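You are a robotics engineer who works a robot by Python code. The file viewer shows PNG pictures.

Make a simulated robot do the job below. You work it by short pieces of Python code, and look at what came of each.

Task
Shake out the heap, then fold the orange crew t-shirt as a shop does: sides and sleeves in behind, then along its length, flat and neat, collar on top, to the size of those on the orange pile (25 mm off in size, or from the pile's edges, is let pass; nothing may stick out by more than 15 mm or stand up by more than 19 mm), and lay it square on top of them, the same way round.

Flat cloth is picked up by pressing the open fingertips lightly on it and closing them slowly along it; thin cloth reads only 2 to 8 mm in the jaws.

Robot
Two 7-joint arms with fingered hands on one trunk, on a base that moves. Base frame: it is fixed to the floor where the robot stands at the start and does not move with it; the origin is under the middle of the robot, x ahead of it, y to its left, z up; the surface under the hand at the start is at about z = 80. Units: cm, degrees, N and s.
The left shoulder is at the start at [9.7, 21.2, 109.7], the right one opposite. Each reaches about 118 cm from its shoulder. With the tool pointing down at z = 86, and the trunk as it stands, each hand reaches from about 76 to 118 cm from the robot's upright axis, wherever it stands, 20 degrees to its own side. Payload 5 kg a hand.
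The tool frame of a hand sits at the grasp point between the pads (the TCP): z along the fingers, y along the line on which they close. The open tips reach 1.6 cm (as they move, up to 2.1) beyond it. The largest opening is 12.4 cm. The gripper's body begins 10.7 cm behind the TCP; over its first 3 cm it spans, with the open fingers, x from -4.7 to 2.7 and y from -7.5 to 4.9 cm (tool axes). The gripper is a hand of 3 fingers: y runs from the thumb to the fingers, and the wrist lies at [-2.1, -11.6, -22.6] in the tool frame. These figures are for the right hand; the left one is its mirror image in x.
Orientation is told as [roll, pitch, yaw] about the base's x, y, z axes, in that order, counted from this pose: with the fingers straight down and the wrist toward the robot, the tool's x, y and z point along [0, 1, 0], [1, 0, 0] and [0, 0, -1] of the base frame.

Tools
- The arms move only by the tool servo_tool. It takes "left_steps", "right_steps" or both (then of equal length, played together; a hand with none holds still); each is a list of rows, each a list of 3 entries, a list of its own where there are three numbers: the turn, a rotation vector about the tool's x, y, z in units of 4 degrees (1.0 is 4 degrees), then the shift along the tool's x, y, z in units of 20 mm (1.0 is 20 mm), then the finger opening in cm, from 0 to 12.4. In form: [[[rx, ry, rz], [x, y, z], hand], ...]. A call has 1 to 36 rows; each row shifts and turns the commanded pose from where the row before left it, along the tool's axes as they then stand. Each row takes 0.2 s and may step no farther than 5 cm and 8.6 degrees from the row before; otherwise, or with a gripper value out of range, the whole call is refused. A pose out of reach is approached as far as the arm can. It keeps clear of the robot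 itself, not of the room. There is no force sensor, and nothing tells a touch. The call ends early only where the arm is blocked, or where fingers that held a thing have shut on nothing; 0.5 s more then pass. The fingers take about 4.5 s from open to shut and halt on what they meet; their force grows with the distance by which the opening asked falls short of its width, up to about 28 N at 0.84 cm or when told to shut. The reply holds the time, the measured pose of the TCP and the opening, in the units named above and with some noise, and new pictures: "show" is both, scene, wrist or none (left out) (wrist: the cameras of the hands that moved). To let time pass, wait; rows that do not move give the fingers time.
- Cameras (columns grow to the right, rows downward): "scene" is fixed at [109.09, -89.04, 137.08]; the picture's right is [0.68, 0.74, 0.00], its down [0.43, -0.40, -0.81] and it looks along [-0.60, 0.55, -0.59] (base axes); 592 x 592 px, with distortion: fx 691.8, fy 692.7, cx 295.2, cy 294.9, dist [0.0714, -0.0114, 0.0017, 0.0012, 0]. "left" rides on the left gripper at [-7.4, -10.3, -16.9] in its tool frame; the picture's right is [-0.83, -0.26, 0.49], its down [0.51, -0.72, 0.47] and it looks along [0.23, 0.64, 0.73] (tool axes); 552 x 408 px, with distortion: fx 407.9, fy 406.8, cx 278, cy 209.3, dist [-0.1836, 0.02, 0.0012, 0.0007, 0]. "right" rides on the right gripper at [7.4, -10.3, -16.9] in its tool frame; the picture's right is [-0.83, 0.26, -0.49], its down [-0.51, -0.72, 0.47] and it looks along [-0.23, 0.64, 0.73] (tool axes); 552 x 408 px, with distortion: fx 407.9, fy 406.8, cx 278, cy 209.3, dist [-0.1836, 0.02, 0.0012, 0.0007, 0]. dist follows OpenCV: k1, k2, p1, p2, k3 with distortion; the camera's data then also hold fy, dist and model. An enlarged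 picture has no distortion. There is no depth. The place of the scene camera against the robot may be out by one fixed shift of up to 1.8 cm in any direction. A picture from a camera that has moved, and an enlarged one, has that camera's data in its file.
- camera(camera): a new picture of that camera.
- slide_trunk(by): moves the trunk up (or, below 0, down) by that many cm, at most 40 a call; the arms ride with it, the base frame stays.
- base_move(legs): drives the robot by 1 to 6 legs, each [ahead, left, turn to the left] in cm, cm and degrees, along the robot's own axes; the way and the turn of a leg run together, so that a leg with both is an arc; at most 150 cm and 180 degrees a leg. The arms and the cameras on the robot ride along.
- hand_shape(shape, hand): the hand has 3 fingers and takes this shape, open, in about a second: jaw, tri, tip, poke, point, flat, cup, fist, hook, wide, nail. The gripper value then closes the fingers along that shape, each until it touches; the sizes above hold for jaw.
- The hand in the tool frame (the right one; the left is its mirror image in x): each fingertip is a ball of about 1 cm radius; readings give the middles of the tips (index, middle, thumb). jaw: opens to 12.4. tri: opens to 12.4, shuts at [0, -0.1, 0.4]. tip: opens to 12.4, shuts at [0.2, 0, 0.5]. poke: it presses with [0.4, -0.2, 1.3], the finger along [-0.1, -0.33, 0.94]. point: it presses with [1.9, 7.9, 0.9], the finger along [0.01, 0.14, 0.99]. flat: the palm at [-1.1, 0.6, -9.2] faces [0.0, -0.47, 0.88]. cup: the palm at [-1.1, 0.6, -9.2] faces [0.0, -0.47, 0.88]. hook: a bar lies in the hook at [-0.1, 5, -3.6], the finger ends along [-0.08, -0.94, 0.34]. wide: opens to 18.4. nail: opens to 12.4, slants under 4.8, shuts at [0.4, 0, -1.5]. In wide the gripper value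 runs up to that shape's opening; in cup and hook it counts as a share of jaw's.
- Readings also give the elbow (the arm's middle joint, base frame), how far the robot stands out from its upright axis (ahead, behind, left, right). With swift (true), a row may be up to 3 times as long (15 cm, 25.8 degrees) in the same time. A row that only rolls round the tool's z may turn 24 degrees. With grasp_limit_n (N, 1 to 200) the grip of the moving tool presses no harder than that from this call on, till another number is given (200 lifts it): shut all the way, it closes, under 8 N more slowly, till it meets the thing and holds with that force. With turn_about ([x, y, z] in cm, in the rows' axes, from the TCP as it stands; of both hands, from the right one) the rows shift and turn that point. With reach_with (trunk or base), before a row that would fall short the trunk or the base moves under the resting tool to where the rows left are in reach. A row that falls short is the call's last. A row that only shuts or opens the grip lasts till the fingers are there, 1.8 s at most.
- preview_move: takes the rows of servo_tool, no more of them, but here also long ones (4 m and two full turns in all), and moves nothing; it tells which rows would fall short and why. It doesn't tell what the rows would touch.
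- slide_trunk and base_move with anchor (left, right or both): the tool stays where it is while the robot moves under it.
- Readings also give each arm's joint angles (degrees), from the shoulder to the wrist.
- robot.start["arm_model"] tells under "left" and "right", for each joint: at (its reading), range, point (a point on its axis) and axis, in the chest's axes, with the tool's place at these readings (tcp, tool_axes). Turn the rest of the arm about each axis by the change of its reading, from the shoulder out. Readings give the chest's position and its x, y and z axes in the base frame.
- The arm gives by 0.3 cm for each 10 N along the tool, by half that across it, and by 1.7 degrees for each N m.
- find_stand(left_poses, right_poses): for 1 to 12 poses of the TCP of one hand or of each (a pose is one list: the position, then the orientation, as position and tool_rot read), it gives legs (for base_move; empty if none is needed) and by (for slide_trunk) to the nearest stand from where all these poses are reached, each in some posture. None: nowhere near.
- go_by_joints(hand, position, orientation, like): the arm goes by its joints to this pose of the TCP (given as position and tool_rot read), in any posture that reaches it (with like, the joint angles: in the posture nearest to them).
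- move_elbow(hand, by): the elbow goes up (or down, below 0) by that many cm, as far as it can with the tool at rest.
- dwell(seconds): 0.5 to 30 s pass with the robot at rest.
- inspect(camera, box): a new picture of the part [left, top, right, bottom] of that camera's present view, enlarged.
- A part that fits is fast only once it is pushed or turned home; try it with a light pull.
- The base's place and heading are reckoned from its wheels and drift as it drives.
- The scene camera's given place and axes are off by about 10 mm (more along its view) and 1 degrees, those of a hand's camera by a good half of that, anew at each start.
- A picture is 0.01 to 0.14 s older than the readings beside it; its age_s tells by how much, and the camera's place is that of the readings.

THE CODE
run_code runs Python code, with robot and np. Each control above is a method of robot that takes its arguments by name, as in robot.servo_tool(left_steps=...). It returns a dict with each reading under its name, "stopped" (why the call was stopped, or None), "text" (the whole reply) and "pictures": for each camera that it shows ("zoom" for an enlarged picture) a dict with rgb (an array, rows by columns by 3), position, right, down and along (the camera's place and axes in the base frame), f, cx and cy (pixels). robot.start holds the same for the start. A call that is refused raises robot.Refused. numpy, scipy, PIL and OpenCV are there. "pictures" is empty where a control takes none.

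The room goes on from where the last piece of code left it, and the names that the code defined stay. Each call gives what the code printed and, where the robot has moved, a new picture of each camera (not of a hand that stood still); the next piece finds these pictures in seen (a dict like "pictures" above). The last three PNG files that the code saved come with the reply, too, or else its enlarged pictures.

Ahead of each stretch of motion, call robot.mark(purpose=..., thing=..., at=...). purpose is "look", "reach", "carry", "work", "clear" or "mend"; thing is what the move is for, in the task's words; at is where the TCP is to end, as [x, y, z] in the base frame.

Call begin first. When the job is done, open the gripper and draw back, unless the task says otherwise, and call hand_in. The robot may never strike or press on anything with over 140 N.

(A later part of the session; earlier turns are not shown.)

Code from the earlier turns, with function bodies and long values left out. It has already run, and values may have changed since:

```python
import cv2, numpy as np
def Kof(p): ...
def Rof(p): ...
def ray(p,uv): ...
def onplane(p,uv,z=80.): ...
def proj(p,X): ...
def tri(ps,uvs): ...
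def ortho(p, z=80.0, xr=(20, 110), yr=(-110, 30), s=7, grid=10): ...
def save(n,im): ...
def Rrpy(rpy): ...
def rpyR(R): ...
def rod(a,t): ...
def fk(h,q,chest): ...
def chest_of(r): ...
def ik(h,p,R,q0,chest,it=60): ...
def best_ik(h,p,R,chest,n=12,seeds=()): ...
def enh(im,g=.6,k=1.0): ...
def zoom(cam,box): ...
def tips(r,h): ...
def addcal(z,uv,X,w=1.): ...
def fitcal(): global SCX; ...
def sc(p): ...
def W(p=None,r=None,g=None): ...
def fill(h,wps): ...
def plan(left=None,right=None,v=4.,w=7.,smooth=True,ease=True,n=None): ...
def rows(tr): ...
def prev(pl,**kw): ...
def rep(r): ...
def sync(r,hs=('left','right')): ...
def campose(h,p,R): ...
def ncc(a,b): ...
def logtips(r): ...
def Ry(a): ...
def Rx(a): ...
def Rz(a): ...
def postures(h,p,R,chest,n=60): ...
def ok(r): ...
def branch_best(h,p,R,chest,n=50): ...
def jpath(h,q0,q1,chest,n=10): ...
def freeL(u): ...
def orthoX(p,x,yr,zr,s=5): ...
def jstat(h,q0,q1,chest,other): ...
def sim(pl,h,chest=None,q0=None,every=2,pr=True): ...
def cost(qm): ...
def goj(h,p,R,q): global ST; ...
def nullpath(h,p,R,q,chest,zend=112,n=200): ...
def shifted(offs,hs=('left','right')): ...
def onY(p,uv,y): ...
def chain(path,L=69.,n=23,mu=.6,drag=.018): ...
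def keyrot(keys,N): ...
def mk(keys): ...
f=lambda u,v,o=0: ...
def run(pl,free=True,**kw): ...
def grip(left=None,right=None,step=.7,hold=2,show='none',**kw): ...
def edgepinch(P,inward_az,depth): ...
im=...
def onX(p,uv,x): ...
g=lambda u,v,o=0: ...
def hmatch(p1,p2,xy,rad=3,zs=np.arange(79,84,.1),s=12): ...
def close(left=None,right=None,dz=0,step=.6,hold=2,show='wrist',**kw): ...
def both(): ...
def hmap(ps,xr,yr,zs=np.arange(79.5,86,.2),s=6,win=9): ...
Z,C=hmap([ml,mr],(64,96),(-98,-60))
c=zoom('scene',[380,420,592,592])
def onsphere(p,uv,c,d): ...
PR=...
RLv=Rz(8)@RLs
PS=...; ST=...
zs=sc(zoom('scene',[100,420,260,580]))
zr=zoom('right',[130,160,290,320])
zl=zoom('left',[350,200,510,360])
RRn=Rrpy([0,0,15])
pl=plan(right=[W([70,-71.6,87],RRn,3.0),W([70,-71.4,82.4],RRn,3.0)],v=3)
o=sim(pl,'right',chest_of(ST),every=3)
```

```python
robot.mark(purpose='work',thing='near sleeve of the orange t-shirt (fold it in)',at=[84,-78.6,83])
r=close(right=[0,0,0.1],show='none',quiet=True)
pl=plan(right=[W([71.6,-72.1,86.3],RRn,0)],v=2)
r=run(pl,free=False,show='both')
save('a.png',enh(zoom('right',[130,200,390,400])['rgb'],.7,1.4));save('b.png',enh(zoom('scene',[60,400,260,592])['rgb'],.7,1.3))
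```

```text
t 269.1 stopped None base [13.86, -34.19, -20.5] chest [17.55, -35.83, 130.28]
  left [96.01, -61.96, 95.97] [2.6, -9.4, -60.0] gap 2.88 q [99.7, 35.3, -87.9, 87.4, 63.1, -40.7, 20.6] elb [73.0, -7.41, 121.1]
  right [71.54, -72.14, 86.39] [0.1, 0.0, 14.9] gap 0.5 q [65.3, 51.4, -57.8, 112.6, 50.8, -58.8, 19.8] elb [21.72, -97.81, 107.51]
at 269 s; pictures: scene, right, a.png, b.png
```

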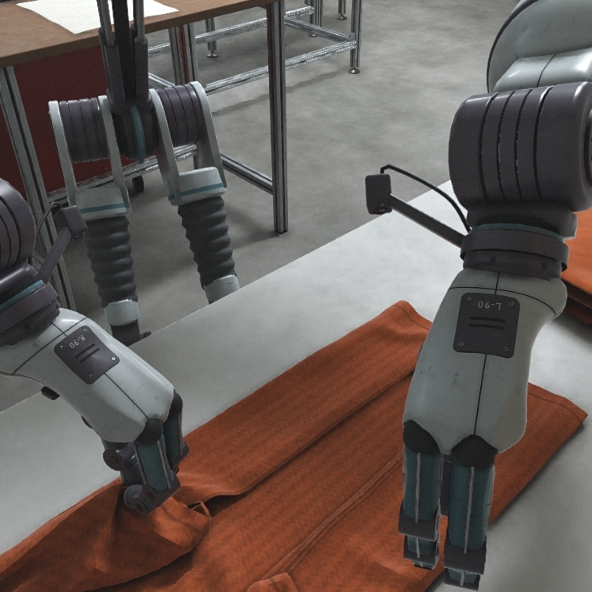

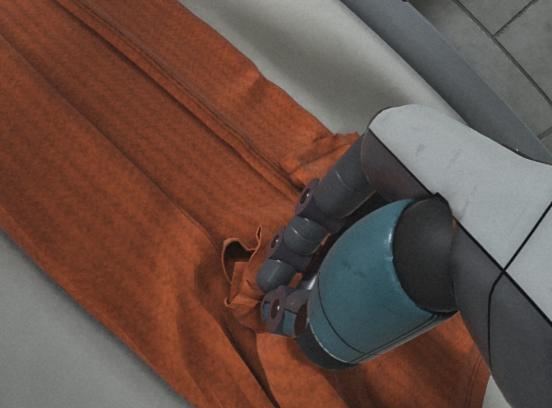

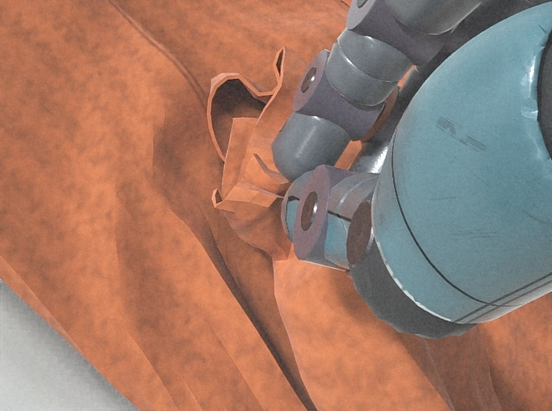

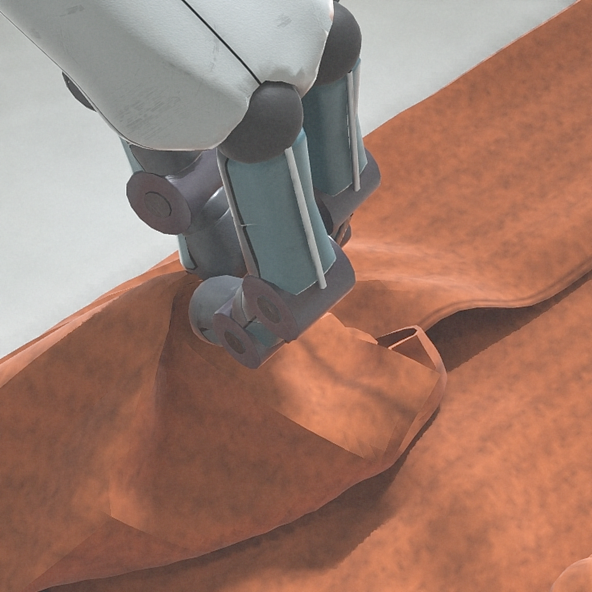

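```python
RRm=Rrpy([0,0,10])
pl=plan(right=[W([77.3,-75,88.8],RRn,0),W([82.3,-77.6,86.0],RRm,0),W([84.3,-78.6,83.4],RRm,0)],v=2.2)
o=sim(pl,'right',chest_of(ST),every=3)
if ok(prev(pl)) and min(x[2][3][1] for x in o)>-107:
    r=run(pl,free=False,show='both')
    save('a.png',enh(zoom('right',[130,200,390,400])['rgb'],.7,1.4))
    PL3=robot.camera(camera='left')['pictures']['left'];save('b.png',enh(PL3['rgb'],.7,1.4))
```

```text
0 [ 72. -72.  86.] [ 65.  51. -58. 113.  51. -59.  20.] e 0.0 elb [ 22. -98. 107.]
3 [ 77. -75.  89.] [ 70.  48. -57. 105.  56. -60.  14.] e 0.0 elb [ 25. -97. 108.]
6 [ 82. -78.  86.] [ 72.  43. -58.  94.  54. -58.  14.] e 0.0 elb [ 29. -95. 107.]
8 [ 84. -79.  83.] [ 71.  41. -58.  89.  54. -55.  11.] e 0.0 elb [ 30. -94. 106.]
rows 8 | every row is in reach
right fingertips at the last pose, as now bent (base frame): [[85.1, -77.7, 83.0], [85.4, -80.1, 83.1], [83.8, -78.8, 83.3]]
t 274.1 stopped None base [13.86, -34.19, -20.5] chest [17.51, -35.78, 130.39]
  left [96.01, -61.97, 96.01] [2.6, -9.4, -60.0] gap 2.88 q [99.5, 35.3, -87.9, 87.3, 63.1, -40.6, 20.6] elb [73.01, -7.5, 121.2]
  right [84.27, -78.68, 83.49] [-0.1, 0.0, 10.0] gap 0.5 q [71.1, 40.6, -57.9, 88.8, 54.0, -55.5, 10.5] elb [30.29, -93.9, 106.2]
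at 274 s; pictures: scene, right, a.png, b.png
```

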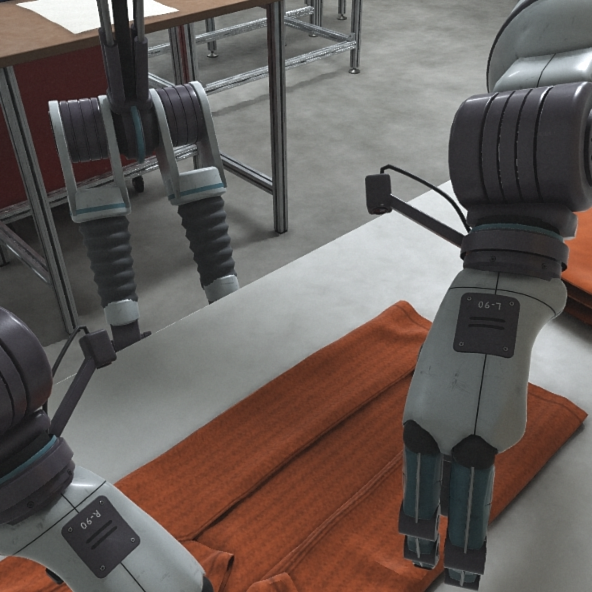

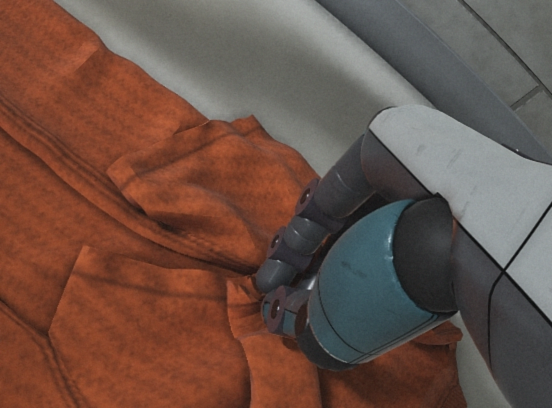

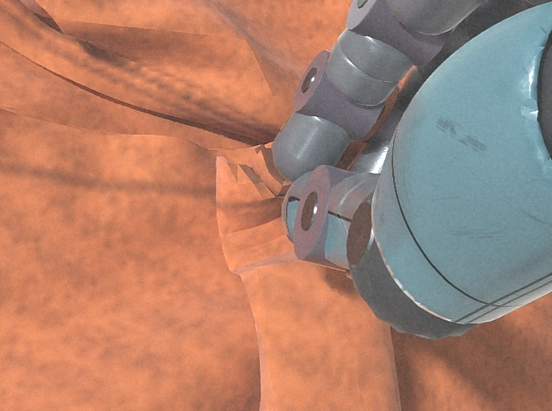

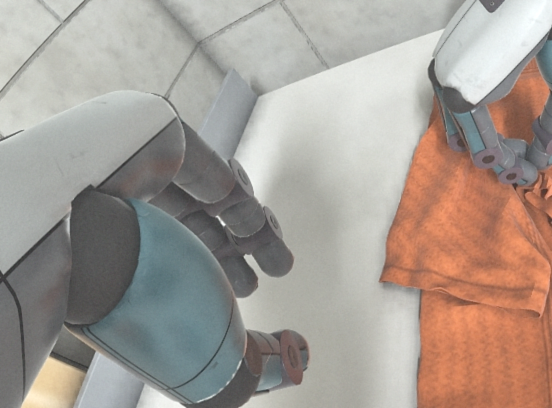

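```python
robot.mark(purpose='clear',thing='near sleeve of the orange t-shirt',at=[85,-79,88])
r=grip(right=2.4,step=.8,hold=2,quiet=True)
RLf=Rrpy([0,-4,-28])
robot.mark(purpose='reach',thing='far sleeve cuff of the orange t-shirt',at=[97.1,-72,82.2])
pl=plan(right=[W([85.3,-79.2,88],RRm,2.4),W([72,-77,96],Rrpy([0,0,10]),3),W([62,-74,97],Rrpy([0,0,10]),3.4)],
        left=[W([96.3,-63,95.5],RLv,3),W([97,-70,88],RLf,3),W([97.1,-72,83.6],RLf,3)],v=3.3)
o=sim(pl,'right',chest_of(ST),every=3);o2=sim(pl,'left',chest_of(ST),every=3)
if ok(prev(pl)) and min(x[2][3][1] for x in o)>-107:
    r=run(pl,free=False,show='both');print(tips(r,'left'))
    PR=r['pictures']['right'];PL=r['pictures']['left']
    save('a.png',enh(zoom('left',[200,200,460,400])['rgb'],.7,1.4));save('b.png',enh(ortho(PR,81.3,(60,104),(-100,-50),12,5),.7,1.5))
```

```text
0 [ 84. -79.  83.] [ 71.  41. -58.  89.  54. -55.  10.] e 0.0 elb [ 30. -94. 106.]
3 [ 84. -79.  90.] [ 75.  42. -56.  92.  57. -61.  11.] e 0.0 elb [ 31. -95. 109.]
6 [ 75. -78.  95.] [ 72.  52. -54. 109.  58. -65.  19.] e 0.0 elb [ 24. -99. 111.]
9 [ 66. -75.  97.] [ 68.  60. -52. 123.  57. -65.  26.] e 0.0 elb [  17. -101.  113.]
11 [ 62. -74.  97.] [ 66.  65. -52. 129.  56. -65.  30.] e 0.0 elb [  14. -102.  115.]
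0 [ 96. -62.  96.] [ 99.  35. -88.  87.  63. -40.  21.] e 0.0 elb [ 73.  -7. 121.]
3 [ 96. -64.  95.] [ 98.  32. -88.  85.  55. -44.  32.] e 0.0 elb [ 73. -10. 120.]
6 [ 97. -69.  90.] [ 95.  22. -87.  78.  42. -54.  54.] e 0.0 elb [ 73. -18. 117.]
9 [ 97. -71.  85.] [ 93.  17. -87.  71.  39. -56.  60.] e 0.0 elb [ 72. -22. 115.]
11 [ 97. -72.  84.] [ 92.  16. -88.  68.  38. -55.  60.] e 0.0 elb [ 71. -23. 114.]
rows 11 | every row is in reach
left fingertips at the last pose, as now bent (base frame): [[98.9, -73.8, 83.3], [100.1, -71.7, 83.3], [95.0, -70.7, 83.2]]
right fingertips at the last pose, as now bent (base frame): [[64.0, -72.9, 96.5], [64.4, -75.2, 96.5], [59.7, -74.4, 96.6]]
t 279.1 stopped None base [13.87, -34.19, -20.5] chest [17.53, -35.79, 130.37]
  left [97.13, -71.99, 83.58] [0.0, -4.0, -28.0] gap 2.88 q [91.7, 15.6, -87.6, 68.4, 37.7, -55.0, 60.4] elb [71.4, -23.19, 113.69]
  right [61.94, -74.04, 97.05] [0.0, -0.1, 9.9] gap 3.2 q [65.5, 64.7, -51.5, 129.6, 55.4, -64.9, 29.9] elb [13.7, -101.79, 114.6]
[[ 98.83281463 -73.83543574  83.23447248]
 [100.02155103 -71.71535287  83.318463  ]
 [ 95.03274328 -70.75028612  83.1191055 ]]
at 279 s; pictures: scene, right, left, a.png, b.png
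```

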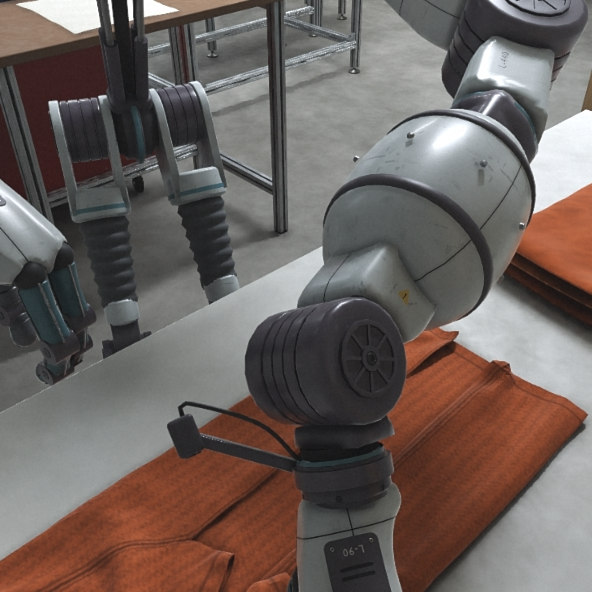

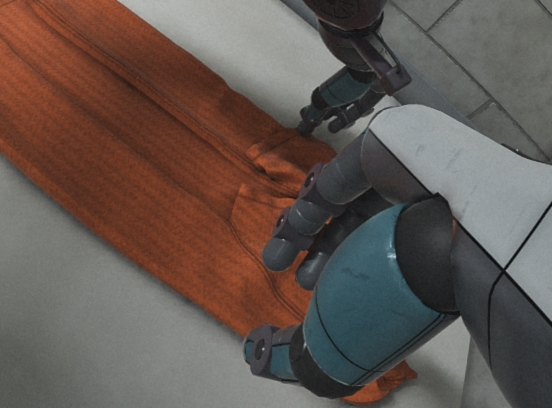

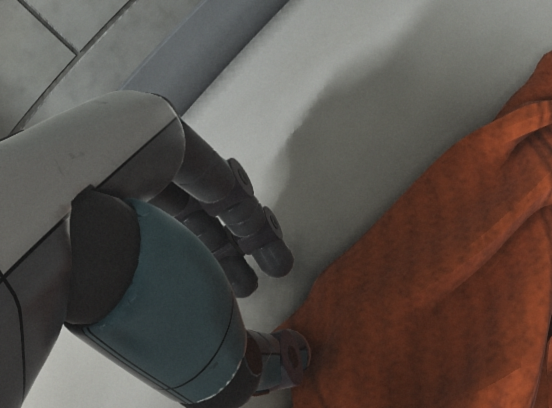

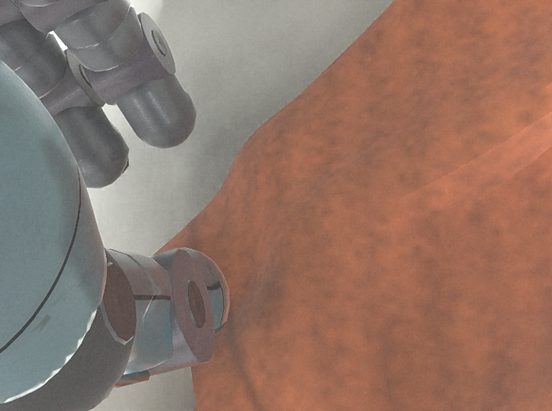

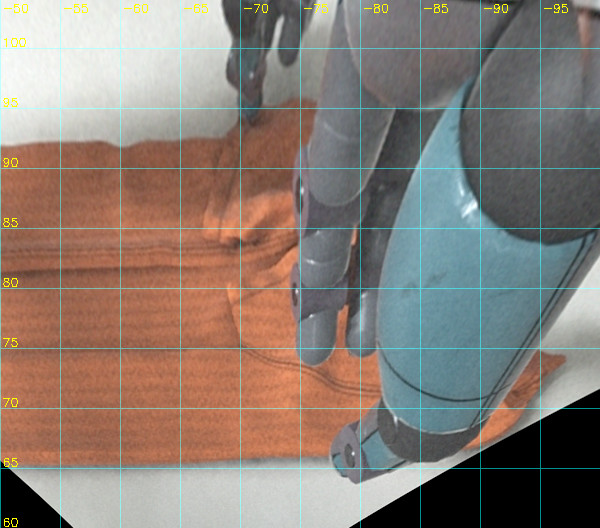

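```python
pl=plan(left=[W([97.2,-72.4,81.95],RLf,3)],v=1.)
r=run(pl,free=False,quiet=True)
robot.mark(purpose='work',thing='far sleeve of the orange t-shirt (fold it in)',at=[75,-79,83.5])
r=close(left=[-0.2,0.1,0.05],show='none',quiet=True)
pl=plan(left=[W([95.2,-72.9,86.5],RLf,0)],v=2)
r=run(pl,free=False,show='wrist')
save('a.png',enh(zoom('left',[200,200,460,400])['rgb'],.7,1.4));save('b.png',enh(zoom('right',[220,80,400,240])['rgb'],.7,1.4))
```

```text
t 283.9 stopped None base [13.86, -34.19, -20.5] chest [17.5, -35.78, 130.42]
  left [95.22, -72.84, 86.48] [0.1, -4.1, -27.9] gap 0.14 q [92.9, 16.1, -87.0, 72.6, 37.6, -58.7, 62.1] elb [71.82, -22.89, 114.8]
  right [61.96, -74.03, 97.03] [0.1, 0.0, 9.9] gap 3.2 q [65.5, 64.6, -51.6, 129.4, 55.6, -65.0, 29.8] elb [13.8, -101.8, 114.6]
at 284 s; pictures: scene, left, a.png, b.png
```

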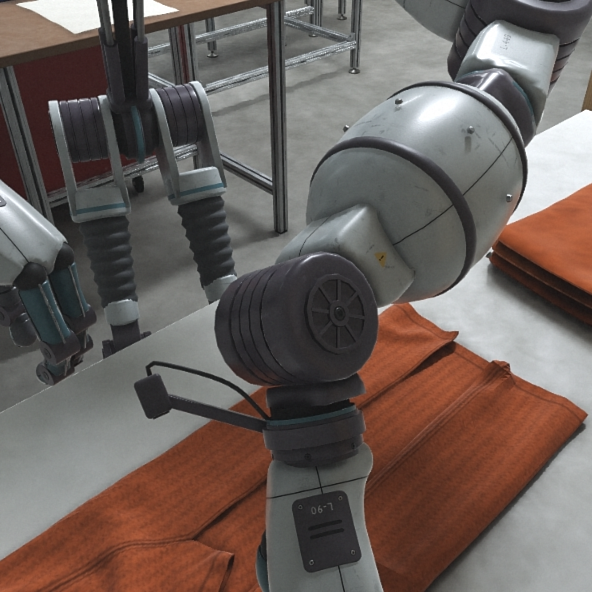

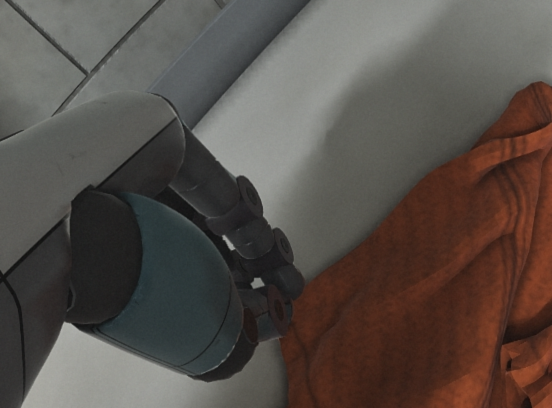

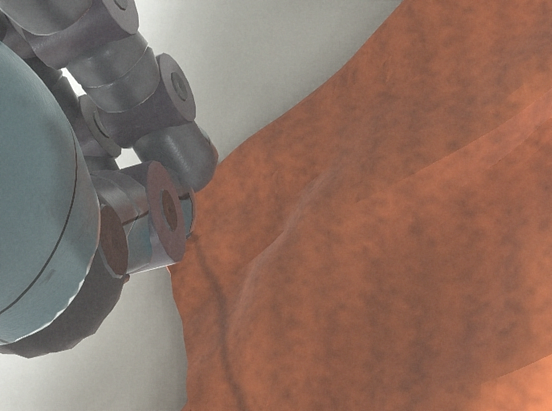

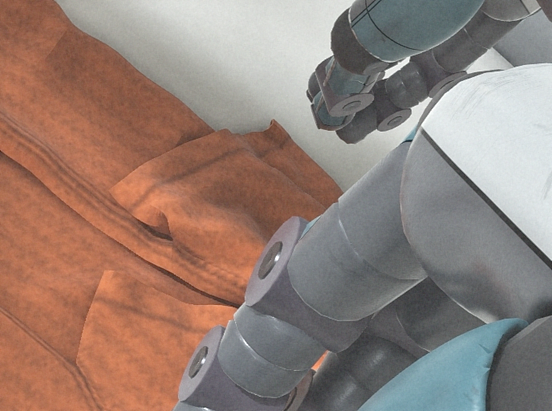

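```python
zl=zoom('left',[200,200,460,400]);zr=zoom('right',[220,80,400,240])
print(onplane(zr,[[273,122],[113,192],[335,190]],80.6),onplane(zl,[[170,267],[217,165],[300,100],[188,380]],80.6))
save('a.png',enh(zoom('left',[250,280,350,380])['rgb'],.7,1.4))
print(tri([zr,zl],[[273,122],[165,255]]))
```

```text
[[ 97.35220427 -71.17818737  80.6       ]
 [ 84.93799499 -67.00597974  80.6       ]
 [ 96.24829044 -76.18210659  80.6       ]] [[ 97.00979508 -70.73433256  80.6       ]
 [ 98.07797106 -74.3730578   80.6       ]
 [ 96.99686038 -77.90617515  80.6       ]
 [ 93.97217437 -68.74531491  80.6       ]]
(array([ 97.32193061, -71.04594485,  80.69937601]), [np.float64(0.14313387231919567), np.float64(0.14313387231920852)])
at 284 s; pictures: a.png
```

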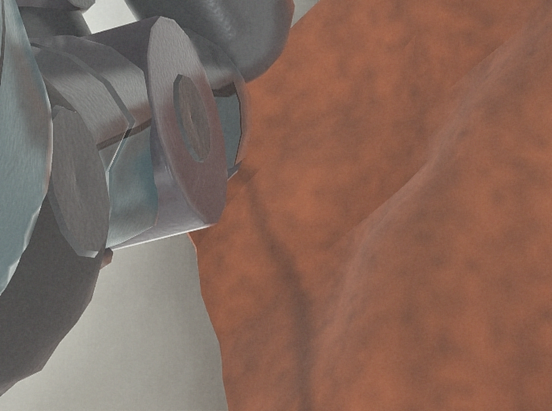

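```python
robot.mark(purpose='mend',thing='far sleeve cuff of the orange t-shirt (pinch again)',at=[97.1,-73,81.5])
RLf=Rrpy([0,-1,-28])
pl=plan(left=[W([97.0,-73.0,84.3],RLf,3.6),W([97.1,-73.0,81.5],RLf,3.6)],v=1.3)
pl['left']=pl['left']+[pl['left'][-1]]
if ok(prev(pl)):
    r=run(pl,free=False,show='wrist');print(tips(r,'left'))
    save('a.png',enh(zoom('left',[200,200,460,400])['rgb'],.7,1.4));save('b.png',enh(zoom('right',[260,90,360,190])['rgb'],.7,1.4))
```

```text
rows 6 | every row is in reach
left fingertips at the last pose, as now bent (base frame): [[97.4, -74.2, 81.1], [98.2, -71.8, 81.3], [97.0, -72.9, 81.5]]
t 285.6 stopped None base [13.86, -34.19, -20.5] chest [17.44, -35.77, 130.36]
  left [97.16, -72.95, 81.84] [0.0, -0.8, -28.0] gap 3.56 q [91.4, 12.6, -87.5, 62.8, 41.9, -54.4, 56.5] elb [70.91, -25.6, 113.41]
  right [61.91, -74.0, 97.06] [0.1, 0.0, 9.9] gap 3.2 q [65.6, 64.6, -51.6, 129.5, 55.6, -65.0, 29.8] elb [13.8, -101.8, 114.6]
[[ 99.25196462 -75.03632756  81.38942111]
 [100.32027817 -72.94282033  81.35886555]
 [ 94.79267099 -71.51005763  81.55134913]]
at 286 s; pictures: scene, left, a.png, b.png
```

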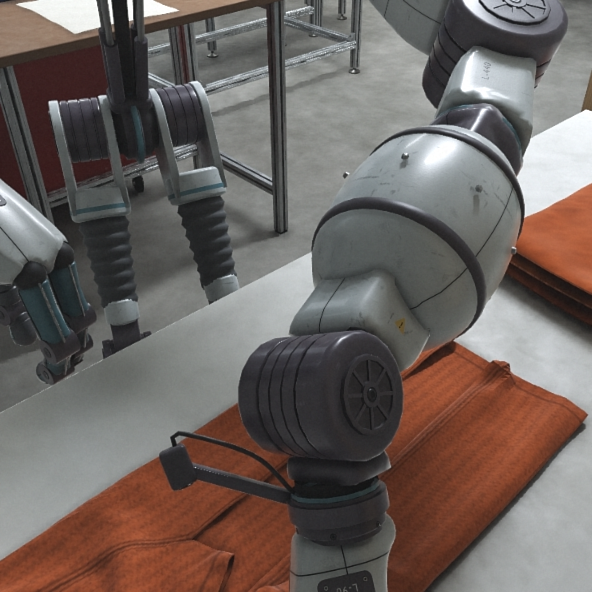

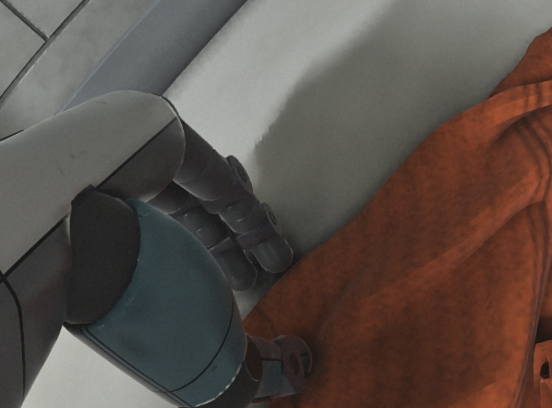

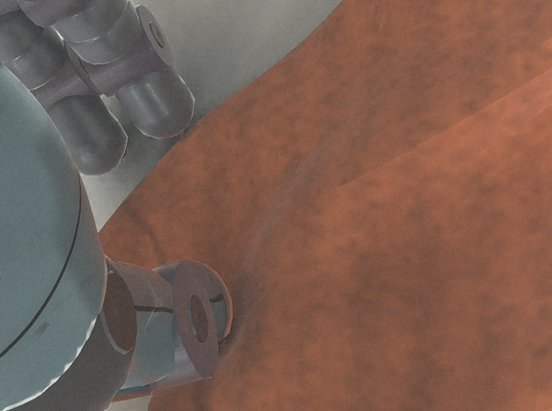

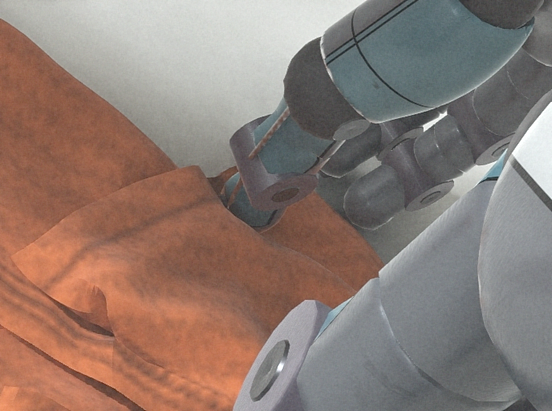

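```python
robot.mark(purpose='work',thing='far sleeve of the orange t-shirt (fold it in)',at=[75,-79,83.5])
r=close(left=[0.0,0.0,0.12],show='none',quiet=True)
pl=plan(left=[W([95.4,-73.5,86.3],RLf,0)],v=2)
r=run(pl,free=False,show='wrist')
save('a.png',enh(zoom('left',[200,200,460,400])['rgb'],.7,1.4));save('b.png',enh(zoom('right',[220,80,400,240])['rgb'],.7,1.4))
```

```text
t 289.4 stopped None base [13.86, -34.19, -20.5] chest [17.5, -35.83, 130.36]
  left [95.5, -73.43, 86.36] [0.0, -1.1, -28.0] gap 0.07 q [93.9, 14.3, -87.0, 69.0, 42.3, -59.1, 58.7] elb [71.8, -24.48, 115.41]
  right [61.96, -74.04, 97.04] [0.1, 0.0, 9.9] gap 3.2 q [65.6, 64.6, -51.5, 129.5, 55.7, -65.0, 29.8] elb [13.8, -101.8, 114.6]
at 290 s; pictures: scene, left, a.png, b.png
```

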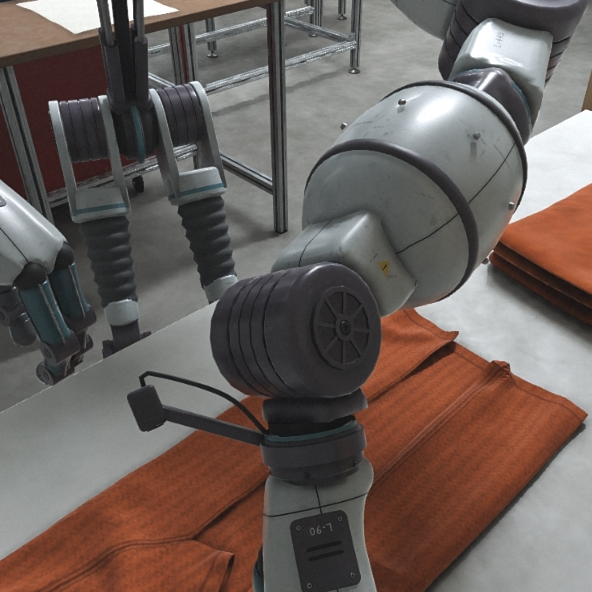

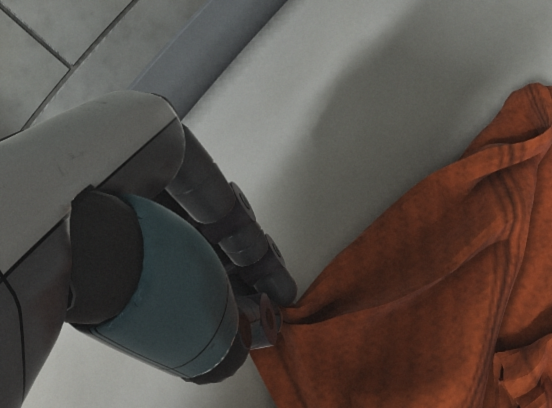

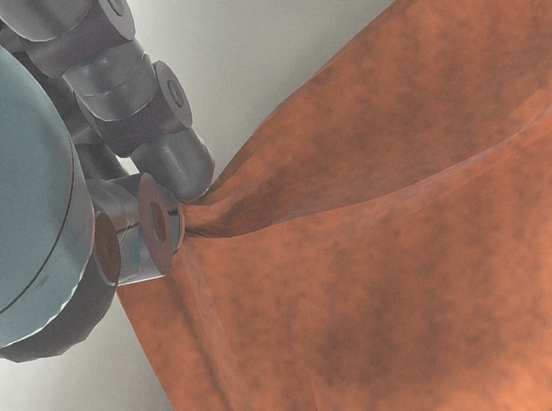

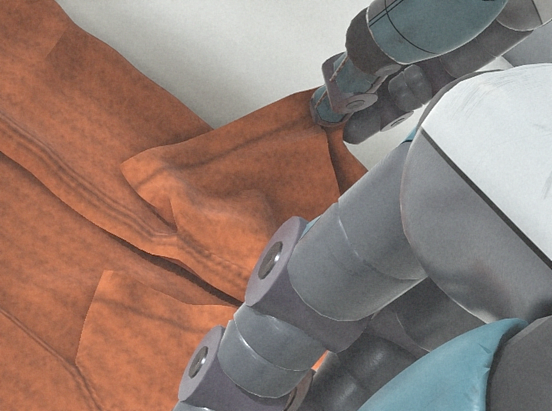

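```python
RLg=Rrpy([0,0,-36]);RRw=Rrpy([0,0,10])
pl=plan(left=[W([85.5,-76.2,92.0],RLf,0),W([78.3,-78.5,87.3],RLg,0),W([75.0,-79.6,83.9],RLg,0)],
        right=[W([52,-82,96],RRw,3.4),W([49,-83,95],RRw,3.4),W([49,-83,95],RRw,3.4)],v=2.4)
o=sim(pl,'right',chest_of(ST),every=3);o2=sim(pl,'left',chest_of(ST),every=3)
if ok(prev(pl)) and min(x[2][3][1] for x in o)>-106.5:
    r=run(pl,free=False,show='both')
    save('a.png',enh(zoom('left',[200,200,460,400])['rgb'],.7,1.4))
```

```text
0 [ 62. -74.  97.] [ 66.  64. -52. 129.  56. -65.  30.] e 0.0 elb [  14. -102.  115.]
3 [ 57. -78.  97.] [ 61.  75. -50. 132.  60. -57.  27.] e 0.0 elb [   7. -103.  120.]
6 [ 53. -82.  96.] [ 58.  84. -50. 133.  63. -48.  24.] e 0.0 elb [   1. -103.  125.]
9 [ 50. -83.  95.] [ 56.  89. -52. 134.  63. -43.  23.] e 0.0 elb [  -1. -102.  128.]
12 [ 49. -83.  95.] [ 55.  91. -53. 135.  63. -41.  23.] e 0.0 elb [  -2. -102.  129.]
14 [ 49. -83.  95.] [ 55.  91. -53. 135.  63. -41.  23.] e 0.0 elb [  -2. -102.  129.]
0 [ 95. -74.  86.] [ 94.  14. -87.  69.  42. -59.  59.] e 0.0 elb [ 72. -25. 115.]
3 [ 91. -75.  90.] [ 96.  15. -87.  77.  42. -65.  63.] e 0.0 elb [ 72. -24. 117.]
6 [ 87. -76.  92.] [ 96.  15. -87.  83.  41. -70.  67.] e 0.0 elb [ 72. -24. 117.]
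9 [ 82. -77.  90.] [ 95.  14. -88.  86.  39. -70.  68.] e 0.0 elb [ 72. -25. 116.]
12 [ 77. -79.  86.] [ 92.  12. -90.  87.  37. -69.  69.] e 0.0 elb [ 71. -26. 114.]
14 [ 75. -80.  84.] [ 90.  10. -91.  87.  34. -69.  71.] e 0.0 elb [ 70. -27. 112.]
rows 14 | every row is in reach
left fingertips at the last pose, as now bent (base frame): [[75.4, -80.4, 83.6], [77.0, -79.0, 83.5], [75.2, -78.8, 84.0]]
right fingertips at the last pose, as now bent (base frame): [[51.4, -81.8, 94.6], [51.8, -84.1, 94.5], [46.2, -83.5, 94.7]]
t 293.1 stopped None base [13.86, -34.19, -20.5] chest [17.57, -35.82, 130.28]
  left [75.11, -79.67, 84.0] [-0.1, 0.2, -35.7] gap 0.07 q [90.2, 10.3, -90.6, 87.1, 34.5, -69.4, 70.7] elb [69.99, -27.3, 112.02]
  right [48.98, -83.01, 95.04] [0.1, 0.0, 9.9] gap 3.2 q [54.3, 91.2, -51.8, 134.9, 62.8, -40.6, 23.3] elb [-2.1, -102.19, 129.19]
at 293 s; pictures: scene, right, left, a.png
```

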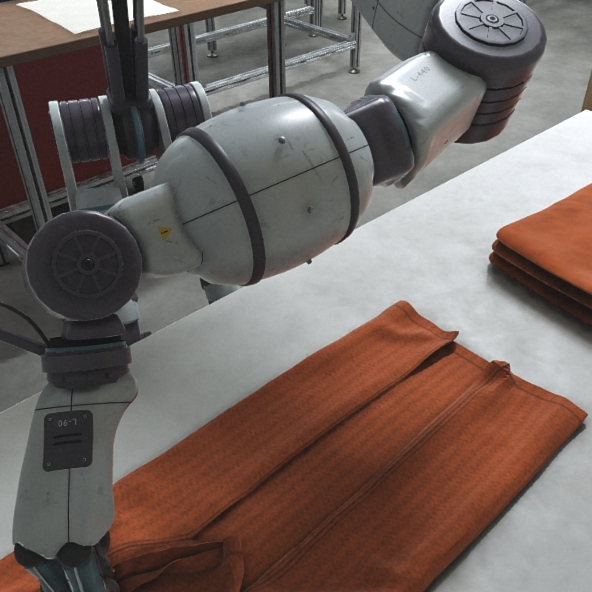

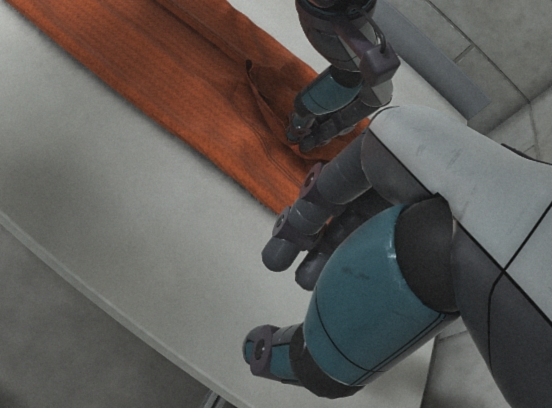

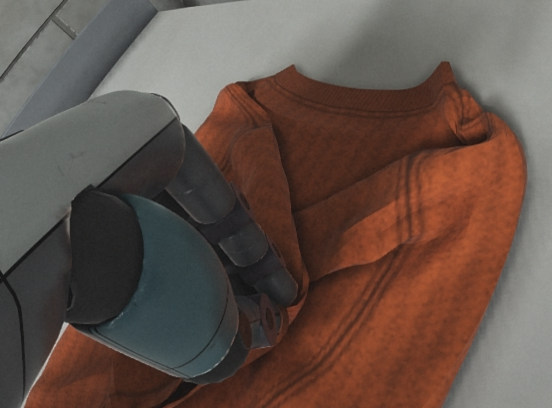

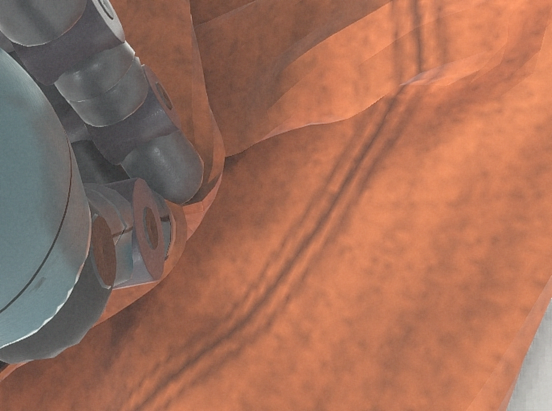

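```python
PL=r['pictures']['left'];PR=r['pictures']['right']
save('a.png',enh(zoom('scene',[80,432,280,592])['rgb'],.7,1.4));save('b.png',enh(zoom('right',[220,40,400,200])['rgb'],.7,1.5));save('c.png',enh(ortho(PL,81.2,(60,100),(-102,-66),14,5),.7,1.5))
```

```text
at 293 s; pictures: a.png, b.png, c.png
```

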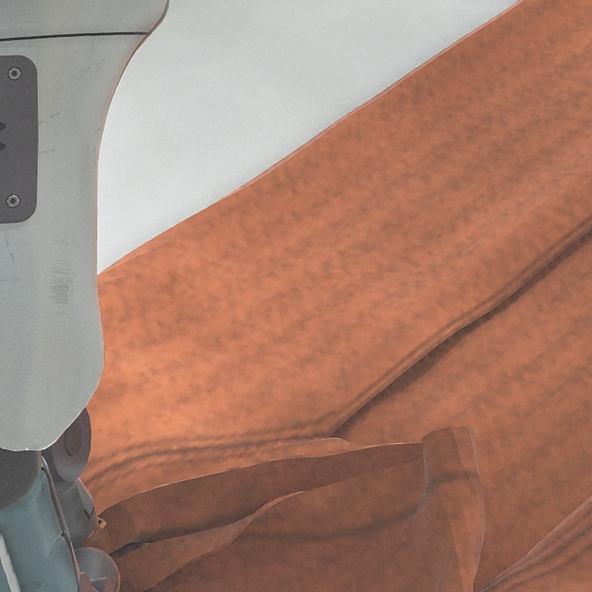

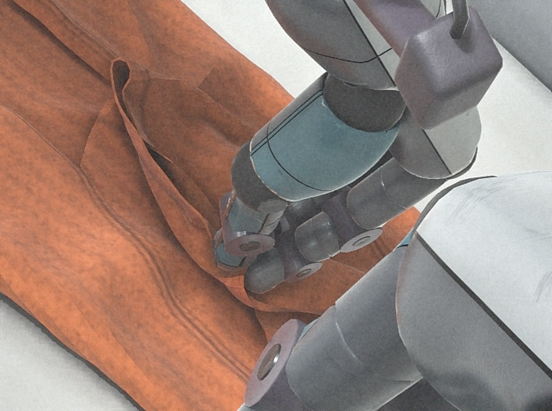

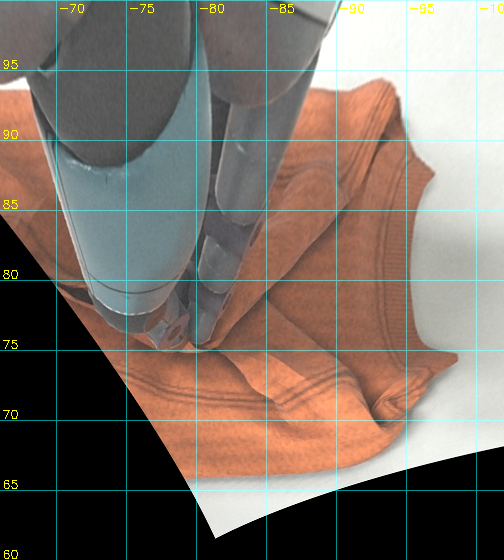

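```python
pl=plan(left=[W([72.5,-80.4,83.9],RLg,0)],v=1.3)
if ok(prev(pl)):
    r=run(pl,free=False,show='wrist')
    save('a.png',enh(zoom('scene',[50,432,250,592])['rgb'],.7,1.4));save('b.png',enh(zoom('right',[220,40,400,200])['rgb'],.7,1.5))
```

```text
rows 3 | every row is in reach
left fingertips at the last pose, as now bent (base frame): [[72.9, -81.2, 83.6], [74.5, -79.8, 83.5], [72.7, -79.6, 84.0]]
t 294.1 stopped None base [13.86, -34.19, -20.5] chest [17.56, -35.82, 130.28]
  left [72.57, -80.41, 83.99] [-0.2, 0.2, -35.7] gap 0.07 q [90.0, 9.2, -91.3, 88.7, 33.6, -71.3, 73.0] elb [69.71, -28.21, 111.79]
  right [48.97, -83.01, 95.02] [0.1, 0.0, 9.9] gap 3.2 q [54.3, 91.2, -51.8, 134.9, 62.8, -40.6, 23.3] elb [-2.1, -102.19, 129.19]
at 294 s; pictures: scene, left, a.png, b.png
```

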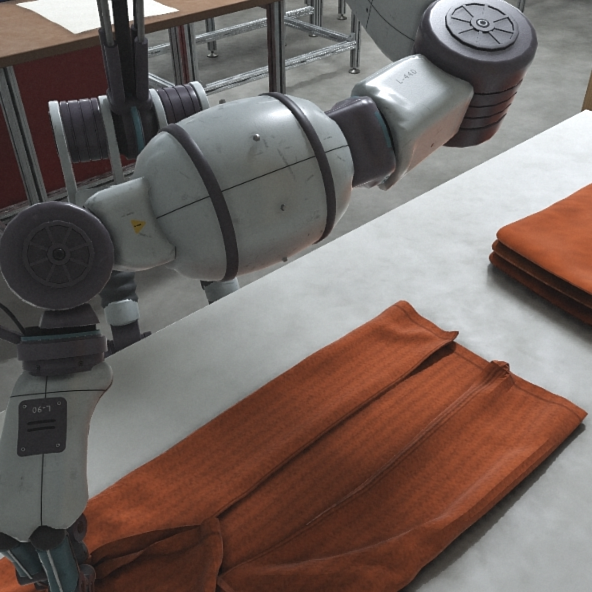

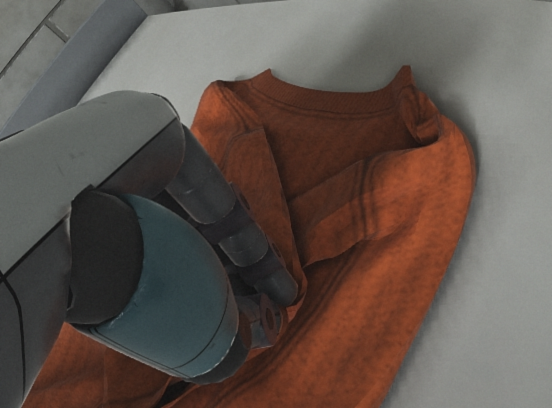

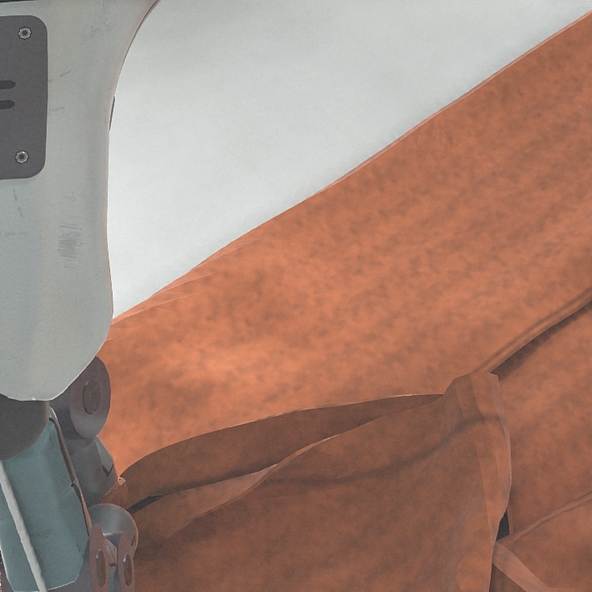

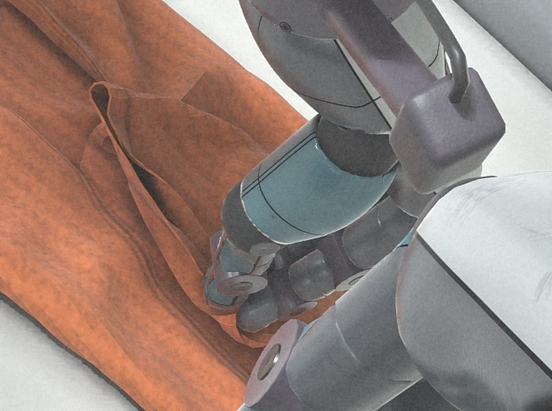

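```python
PS2=sc(robot.camera(camera='scene')['pictures']['scene'])
save('a.png',np.vstack([enh(ortho(PS,80.5,(60,100),(-84,-22),12,5),.7,1.3),enh(ortho(PS2,80.5,(60,100),(-84,-22),12,5),.7,1.3)]))
save('b.png',enh(zoom('scene',[300,400,592,592])['rgb'],.7,1.4))
```

```text
at 294 s; pictures: a.png, b.png
```

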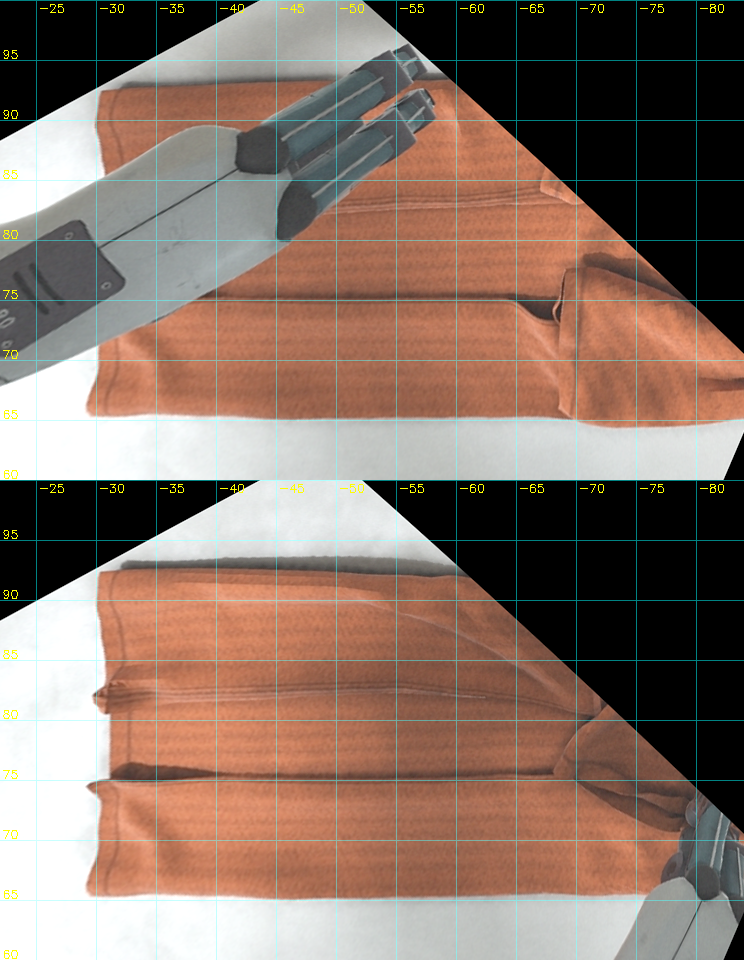

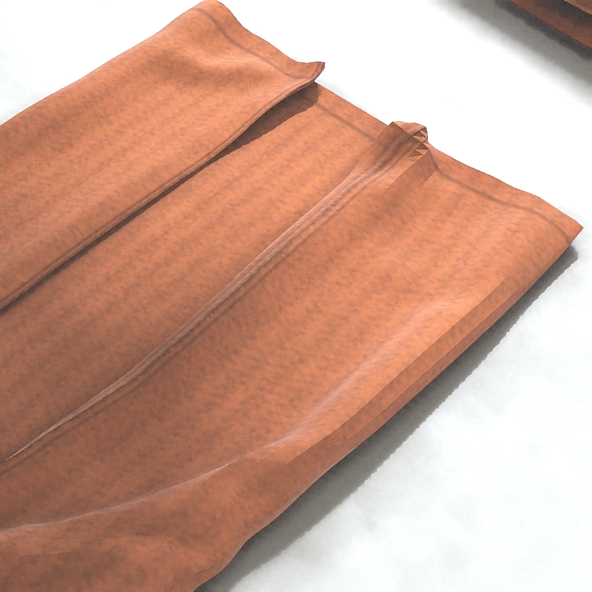

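```python
robot.mark(purpose='mend',thing='far sleeve of the orange t-shirt (ease it back)',at=[76.5,-79.3,83.3])
pl=plan(left=[W([76.5,-79.3,83.3],RLg,0)],v=1.5)
r=run(pl,free=False,quiet=True)
r=grip(left=2.2,step=.75,hold=2,quiet=True)
robot.mark(purpose='clear',thing='far sleeve of the orange t-shirt',at=[88,-64,95])
pl=plan(left=[W([76.3,-79.3,88.5],RLg,2.2),W([89,-64,95],Rrpy([0,0,-45]),1.0)],v=3)
if ok(prev(pl)):
    r=run(pl,show='both');PL=r['pictures']['left'];PS=sc(r['pictures']['scene']);PR=robot.camera(camera='right')['pictures']['right']
    save('a.png',np.vstack([enh(ortho(PL,81,(60,100),(-102,-42),12,5),.7,1.5),enh(ortho(PR,81,(60,100),(-102,-42),12,5),.7,1.5)]))
```

```text
rows 14 | every row is in reach
left fingertips at the last pose, as now bent (base frame): [[89.8, -66.1, 94.6], [91.6, -64.4, 94.6], [87.5, -62.5, 94.7]]
t 300.9 stopped None base [13.86, -34.2, -20.5] chest [17.52, -35.85, 130.35]
  left [89.02, -64.01, 95.1] [0.1, -0.1, -44.9] gap 1.04 q [98.3, 30.9, -86.0, 93.6, 52.9, -59.8, 45.4] elb [73.31, -11.0, 119.98]
  right [48.97, -83.04, 95.05] [0.1, 0.0, 9.9] gap 3.2 q [54.3, 91.2, -51.9, 134.8, 62.8, -40.6, 23.2] elb [-2.1, -102.19, 129.19]
at 301 s; pictures: scene, left, a.png
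```

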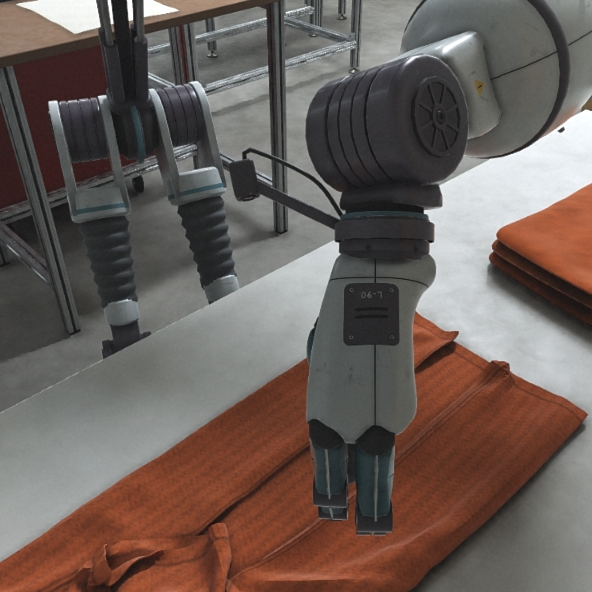

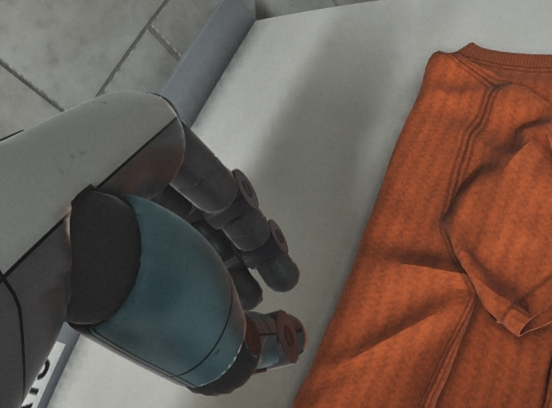

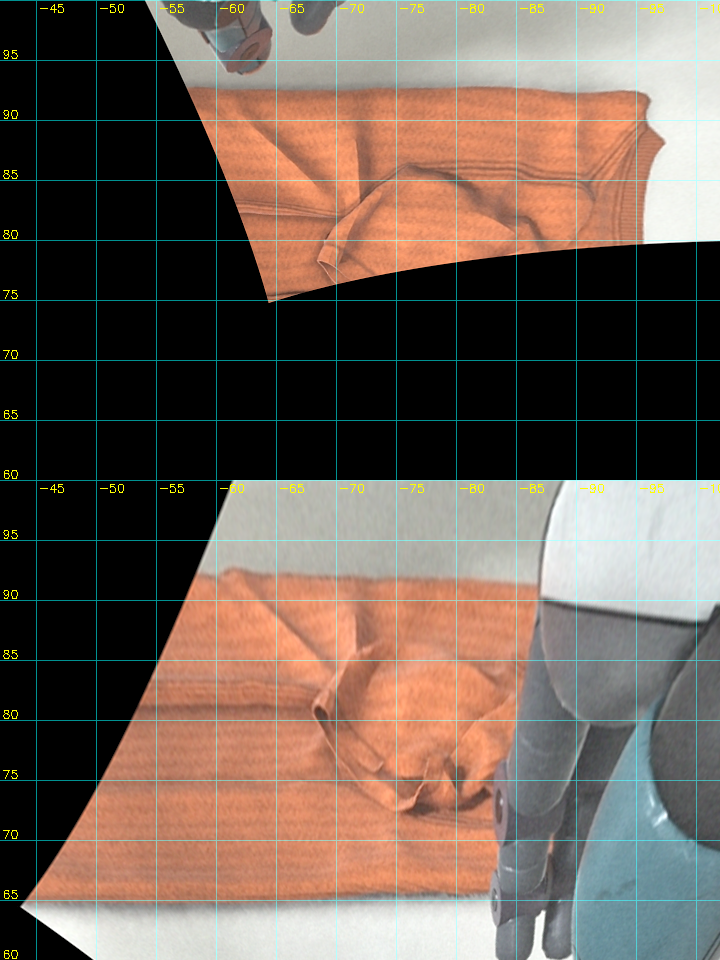

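```python
zs=sc(zoom('scene',[50,480,290,592]));zr=zoom('right',[220,40,400,200]);zl=zoom('left',[380,60,552,360])
save('a.png',enh(zs['rgb'],.7,1.4));save('b.png',enh(zr['rgb'],.7,1.5));save('c.png',enh(zl['rgb'],.7,1.5))
```

```text
at 301 s; pictures: a.png, b.png, c.png
```

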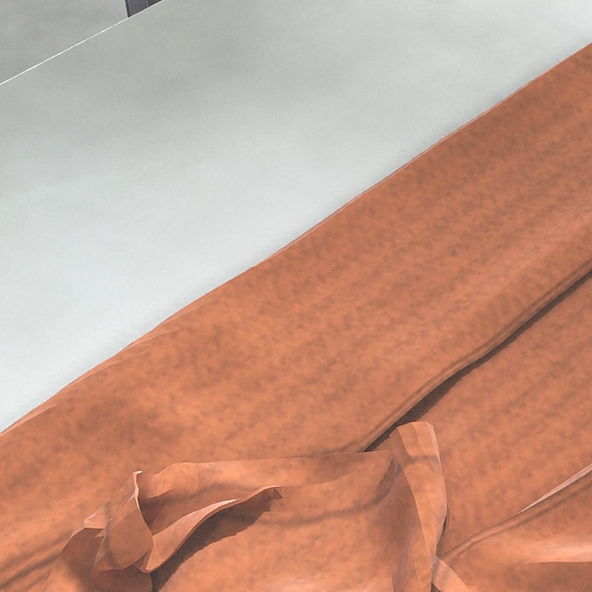

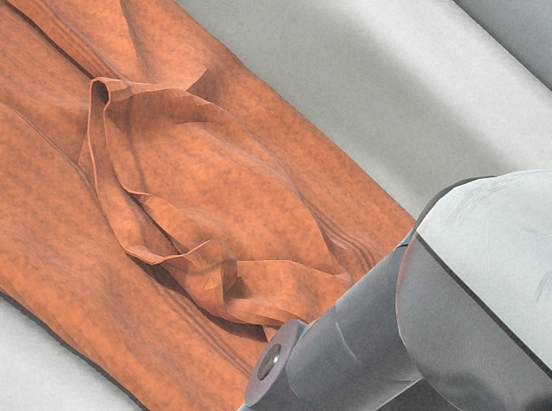

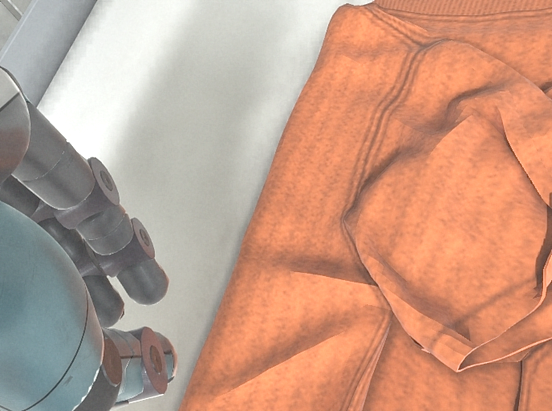

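```python
print(tri([zs,zr],[[137,472],[222,240]]),tri([zs,zr],[[415,423],[97,78]]),tri([zs,zr],[[280,489],[145,193]]),tri([zl,zr],[[460,368],[97,78]]),tri([zs,zr],[[85,521],[222,318]]))
import matplotlib
Z,c=hmap([PL,PR],(72,95),(-90,-62),s=10,win=12)
im=cv2.applyColorMap(np.clip((Z-79.5)/5*255,0,255).astype(np.uint8),cv2.COLORMAP_JET)[...,::-1].copy();im[c<.45]=0
save('a.png',cv2.resize(np.hstack([im,enh(ortho(PL,81.5,(72,95),(-90,-62),10,5),.7,1.5)]),None,fx=2,fy=2))
```

```text
(array([ 73.47325379, -78.13502575,  84.18357891]), [np.float64(0.13088067251333516), np.float64(0.13088067251332824)]) (array([ 77.85195543, -69.12813294,  83.2710537 ]), [np.float64(0.2684429753941842), np.float64(0.2684429753941578)]) (array([ 75.75624376, -74.02529776,  81.57770067]), [np.float64(0.005334435235511338), np.float64(0.005334435235531743)]) (array([ 78.14743567, -68.50604968,  83.01281542]), [np.float64(0.31164212679802566), np.float64(0.3116421267980497)]) (array([ 72.20424958, -80.18719919,  81.74499506]), [np.float64(0.35774456935020826), np.float64(0.3577445693502155)])
Traceback (most recent call last):
  File "code127", line 2, in <module>
    import matplotlib
ModuleNotFoundError: No module named 'matplotlib'
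at 301 s; pictures: none, as the robot has not moved
```

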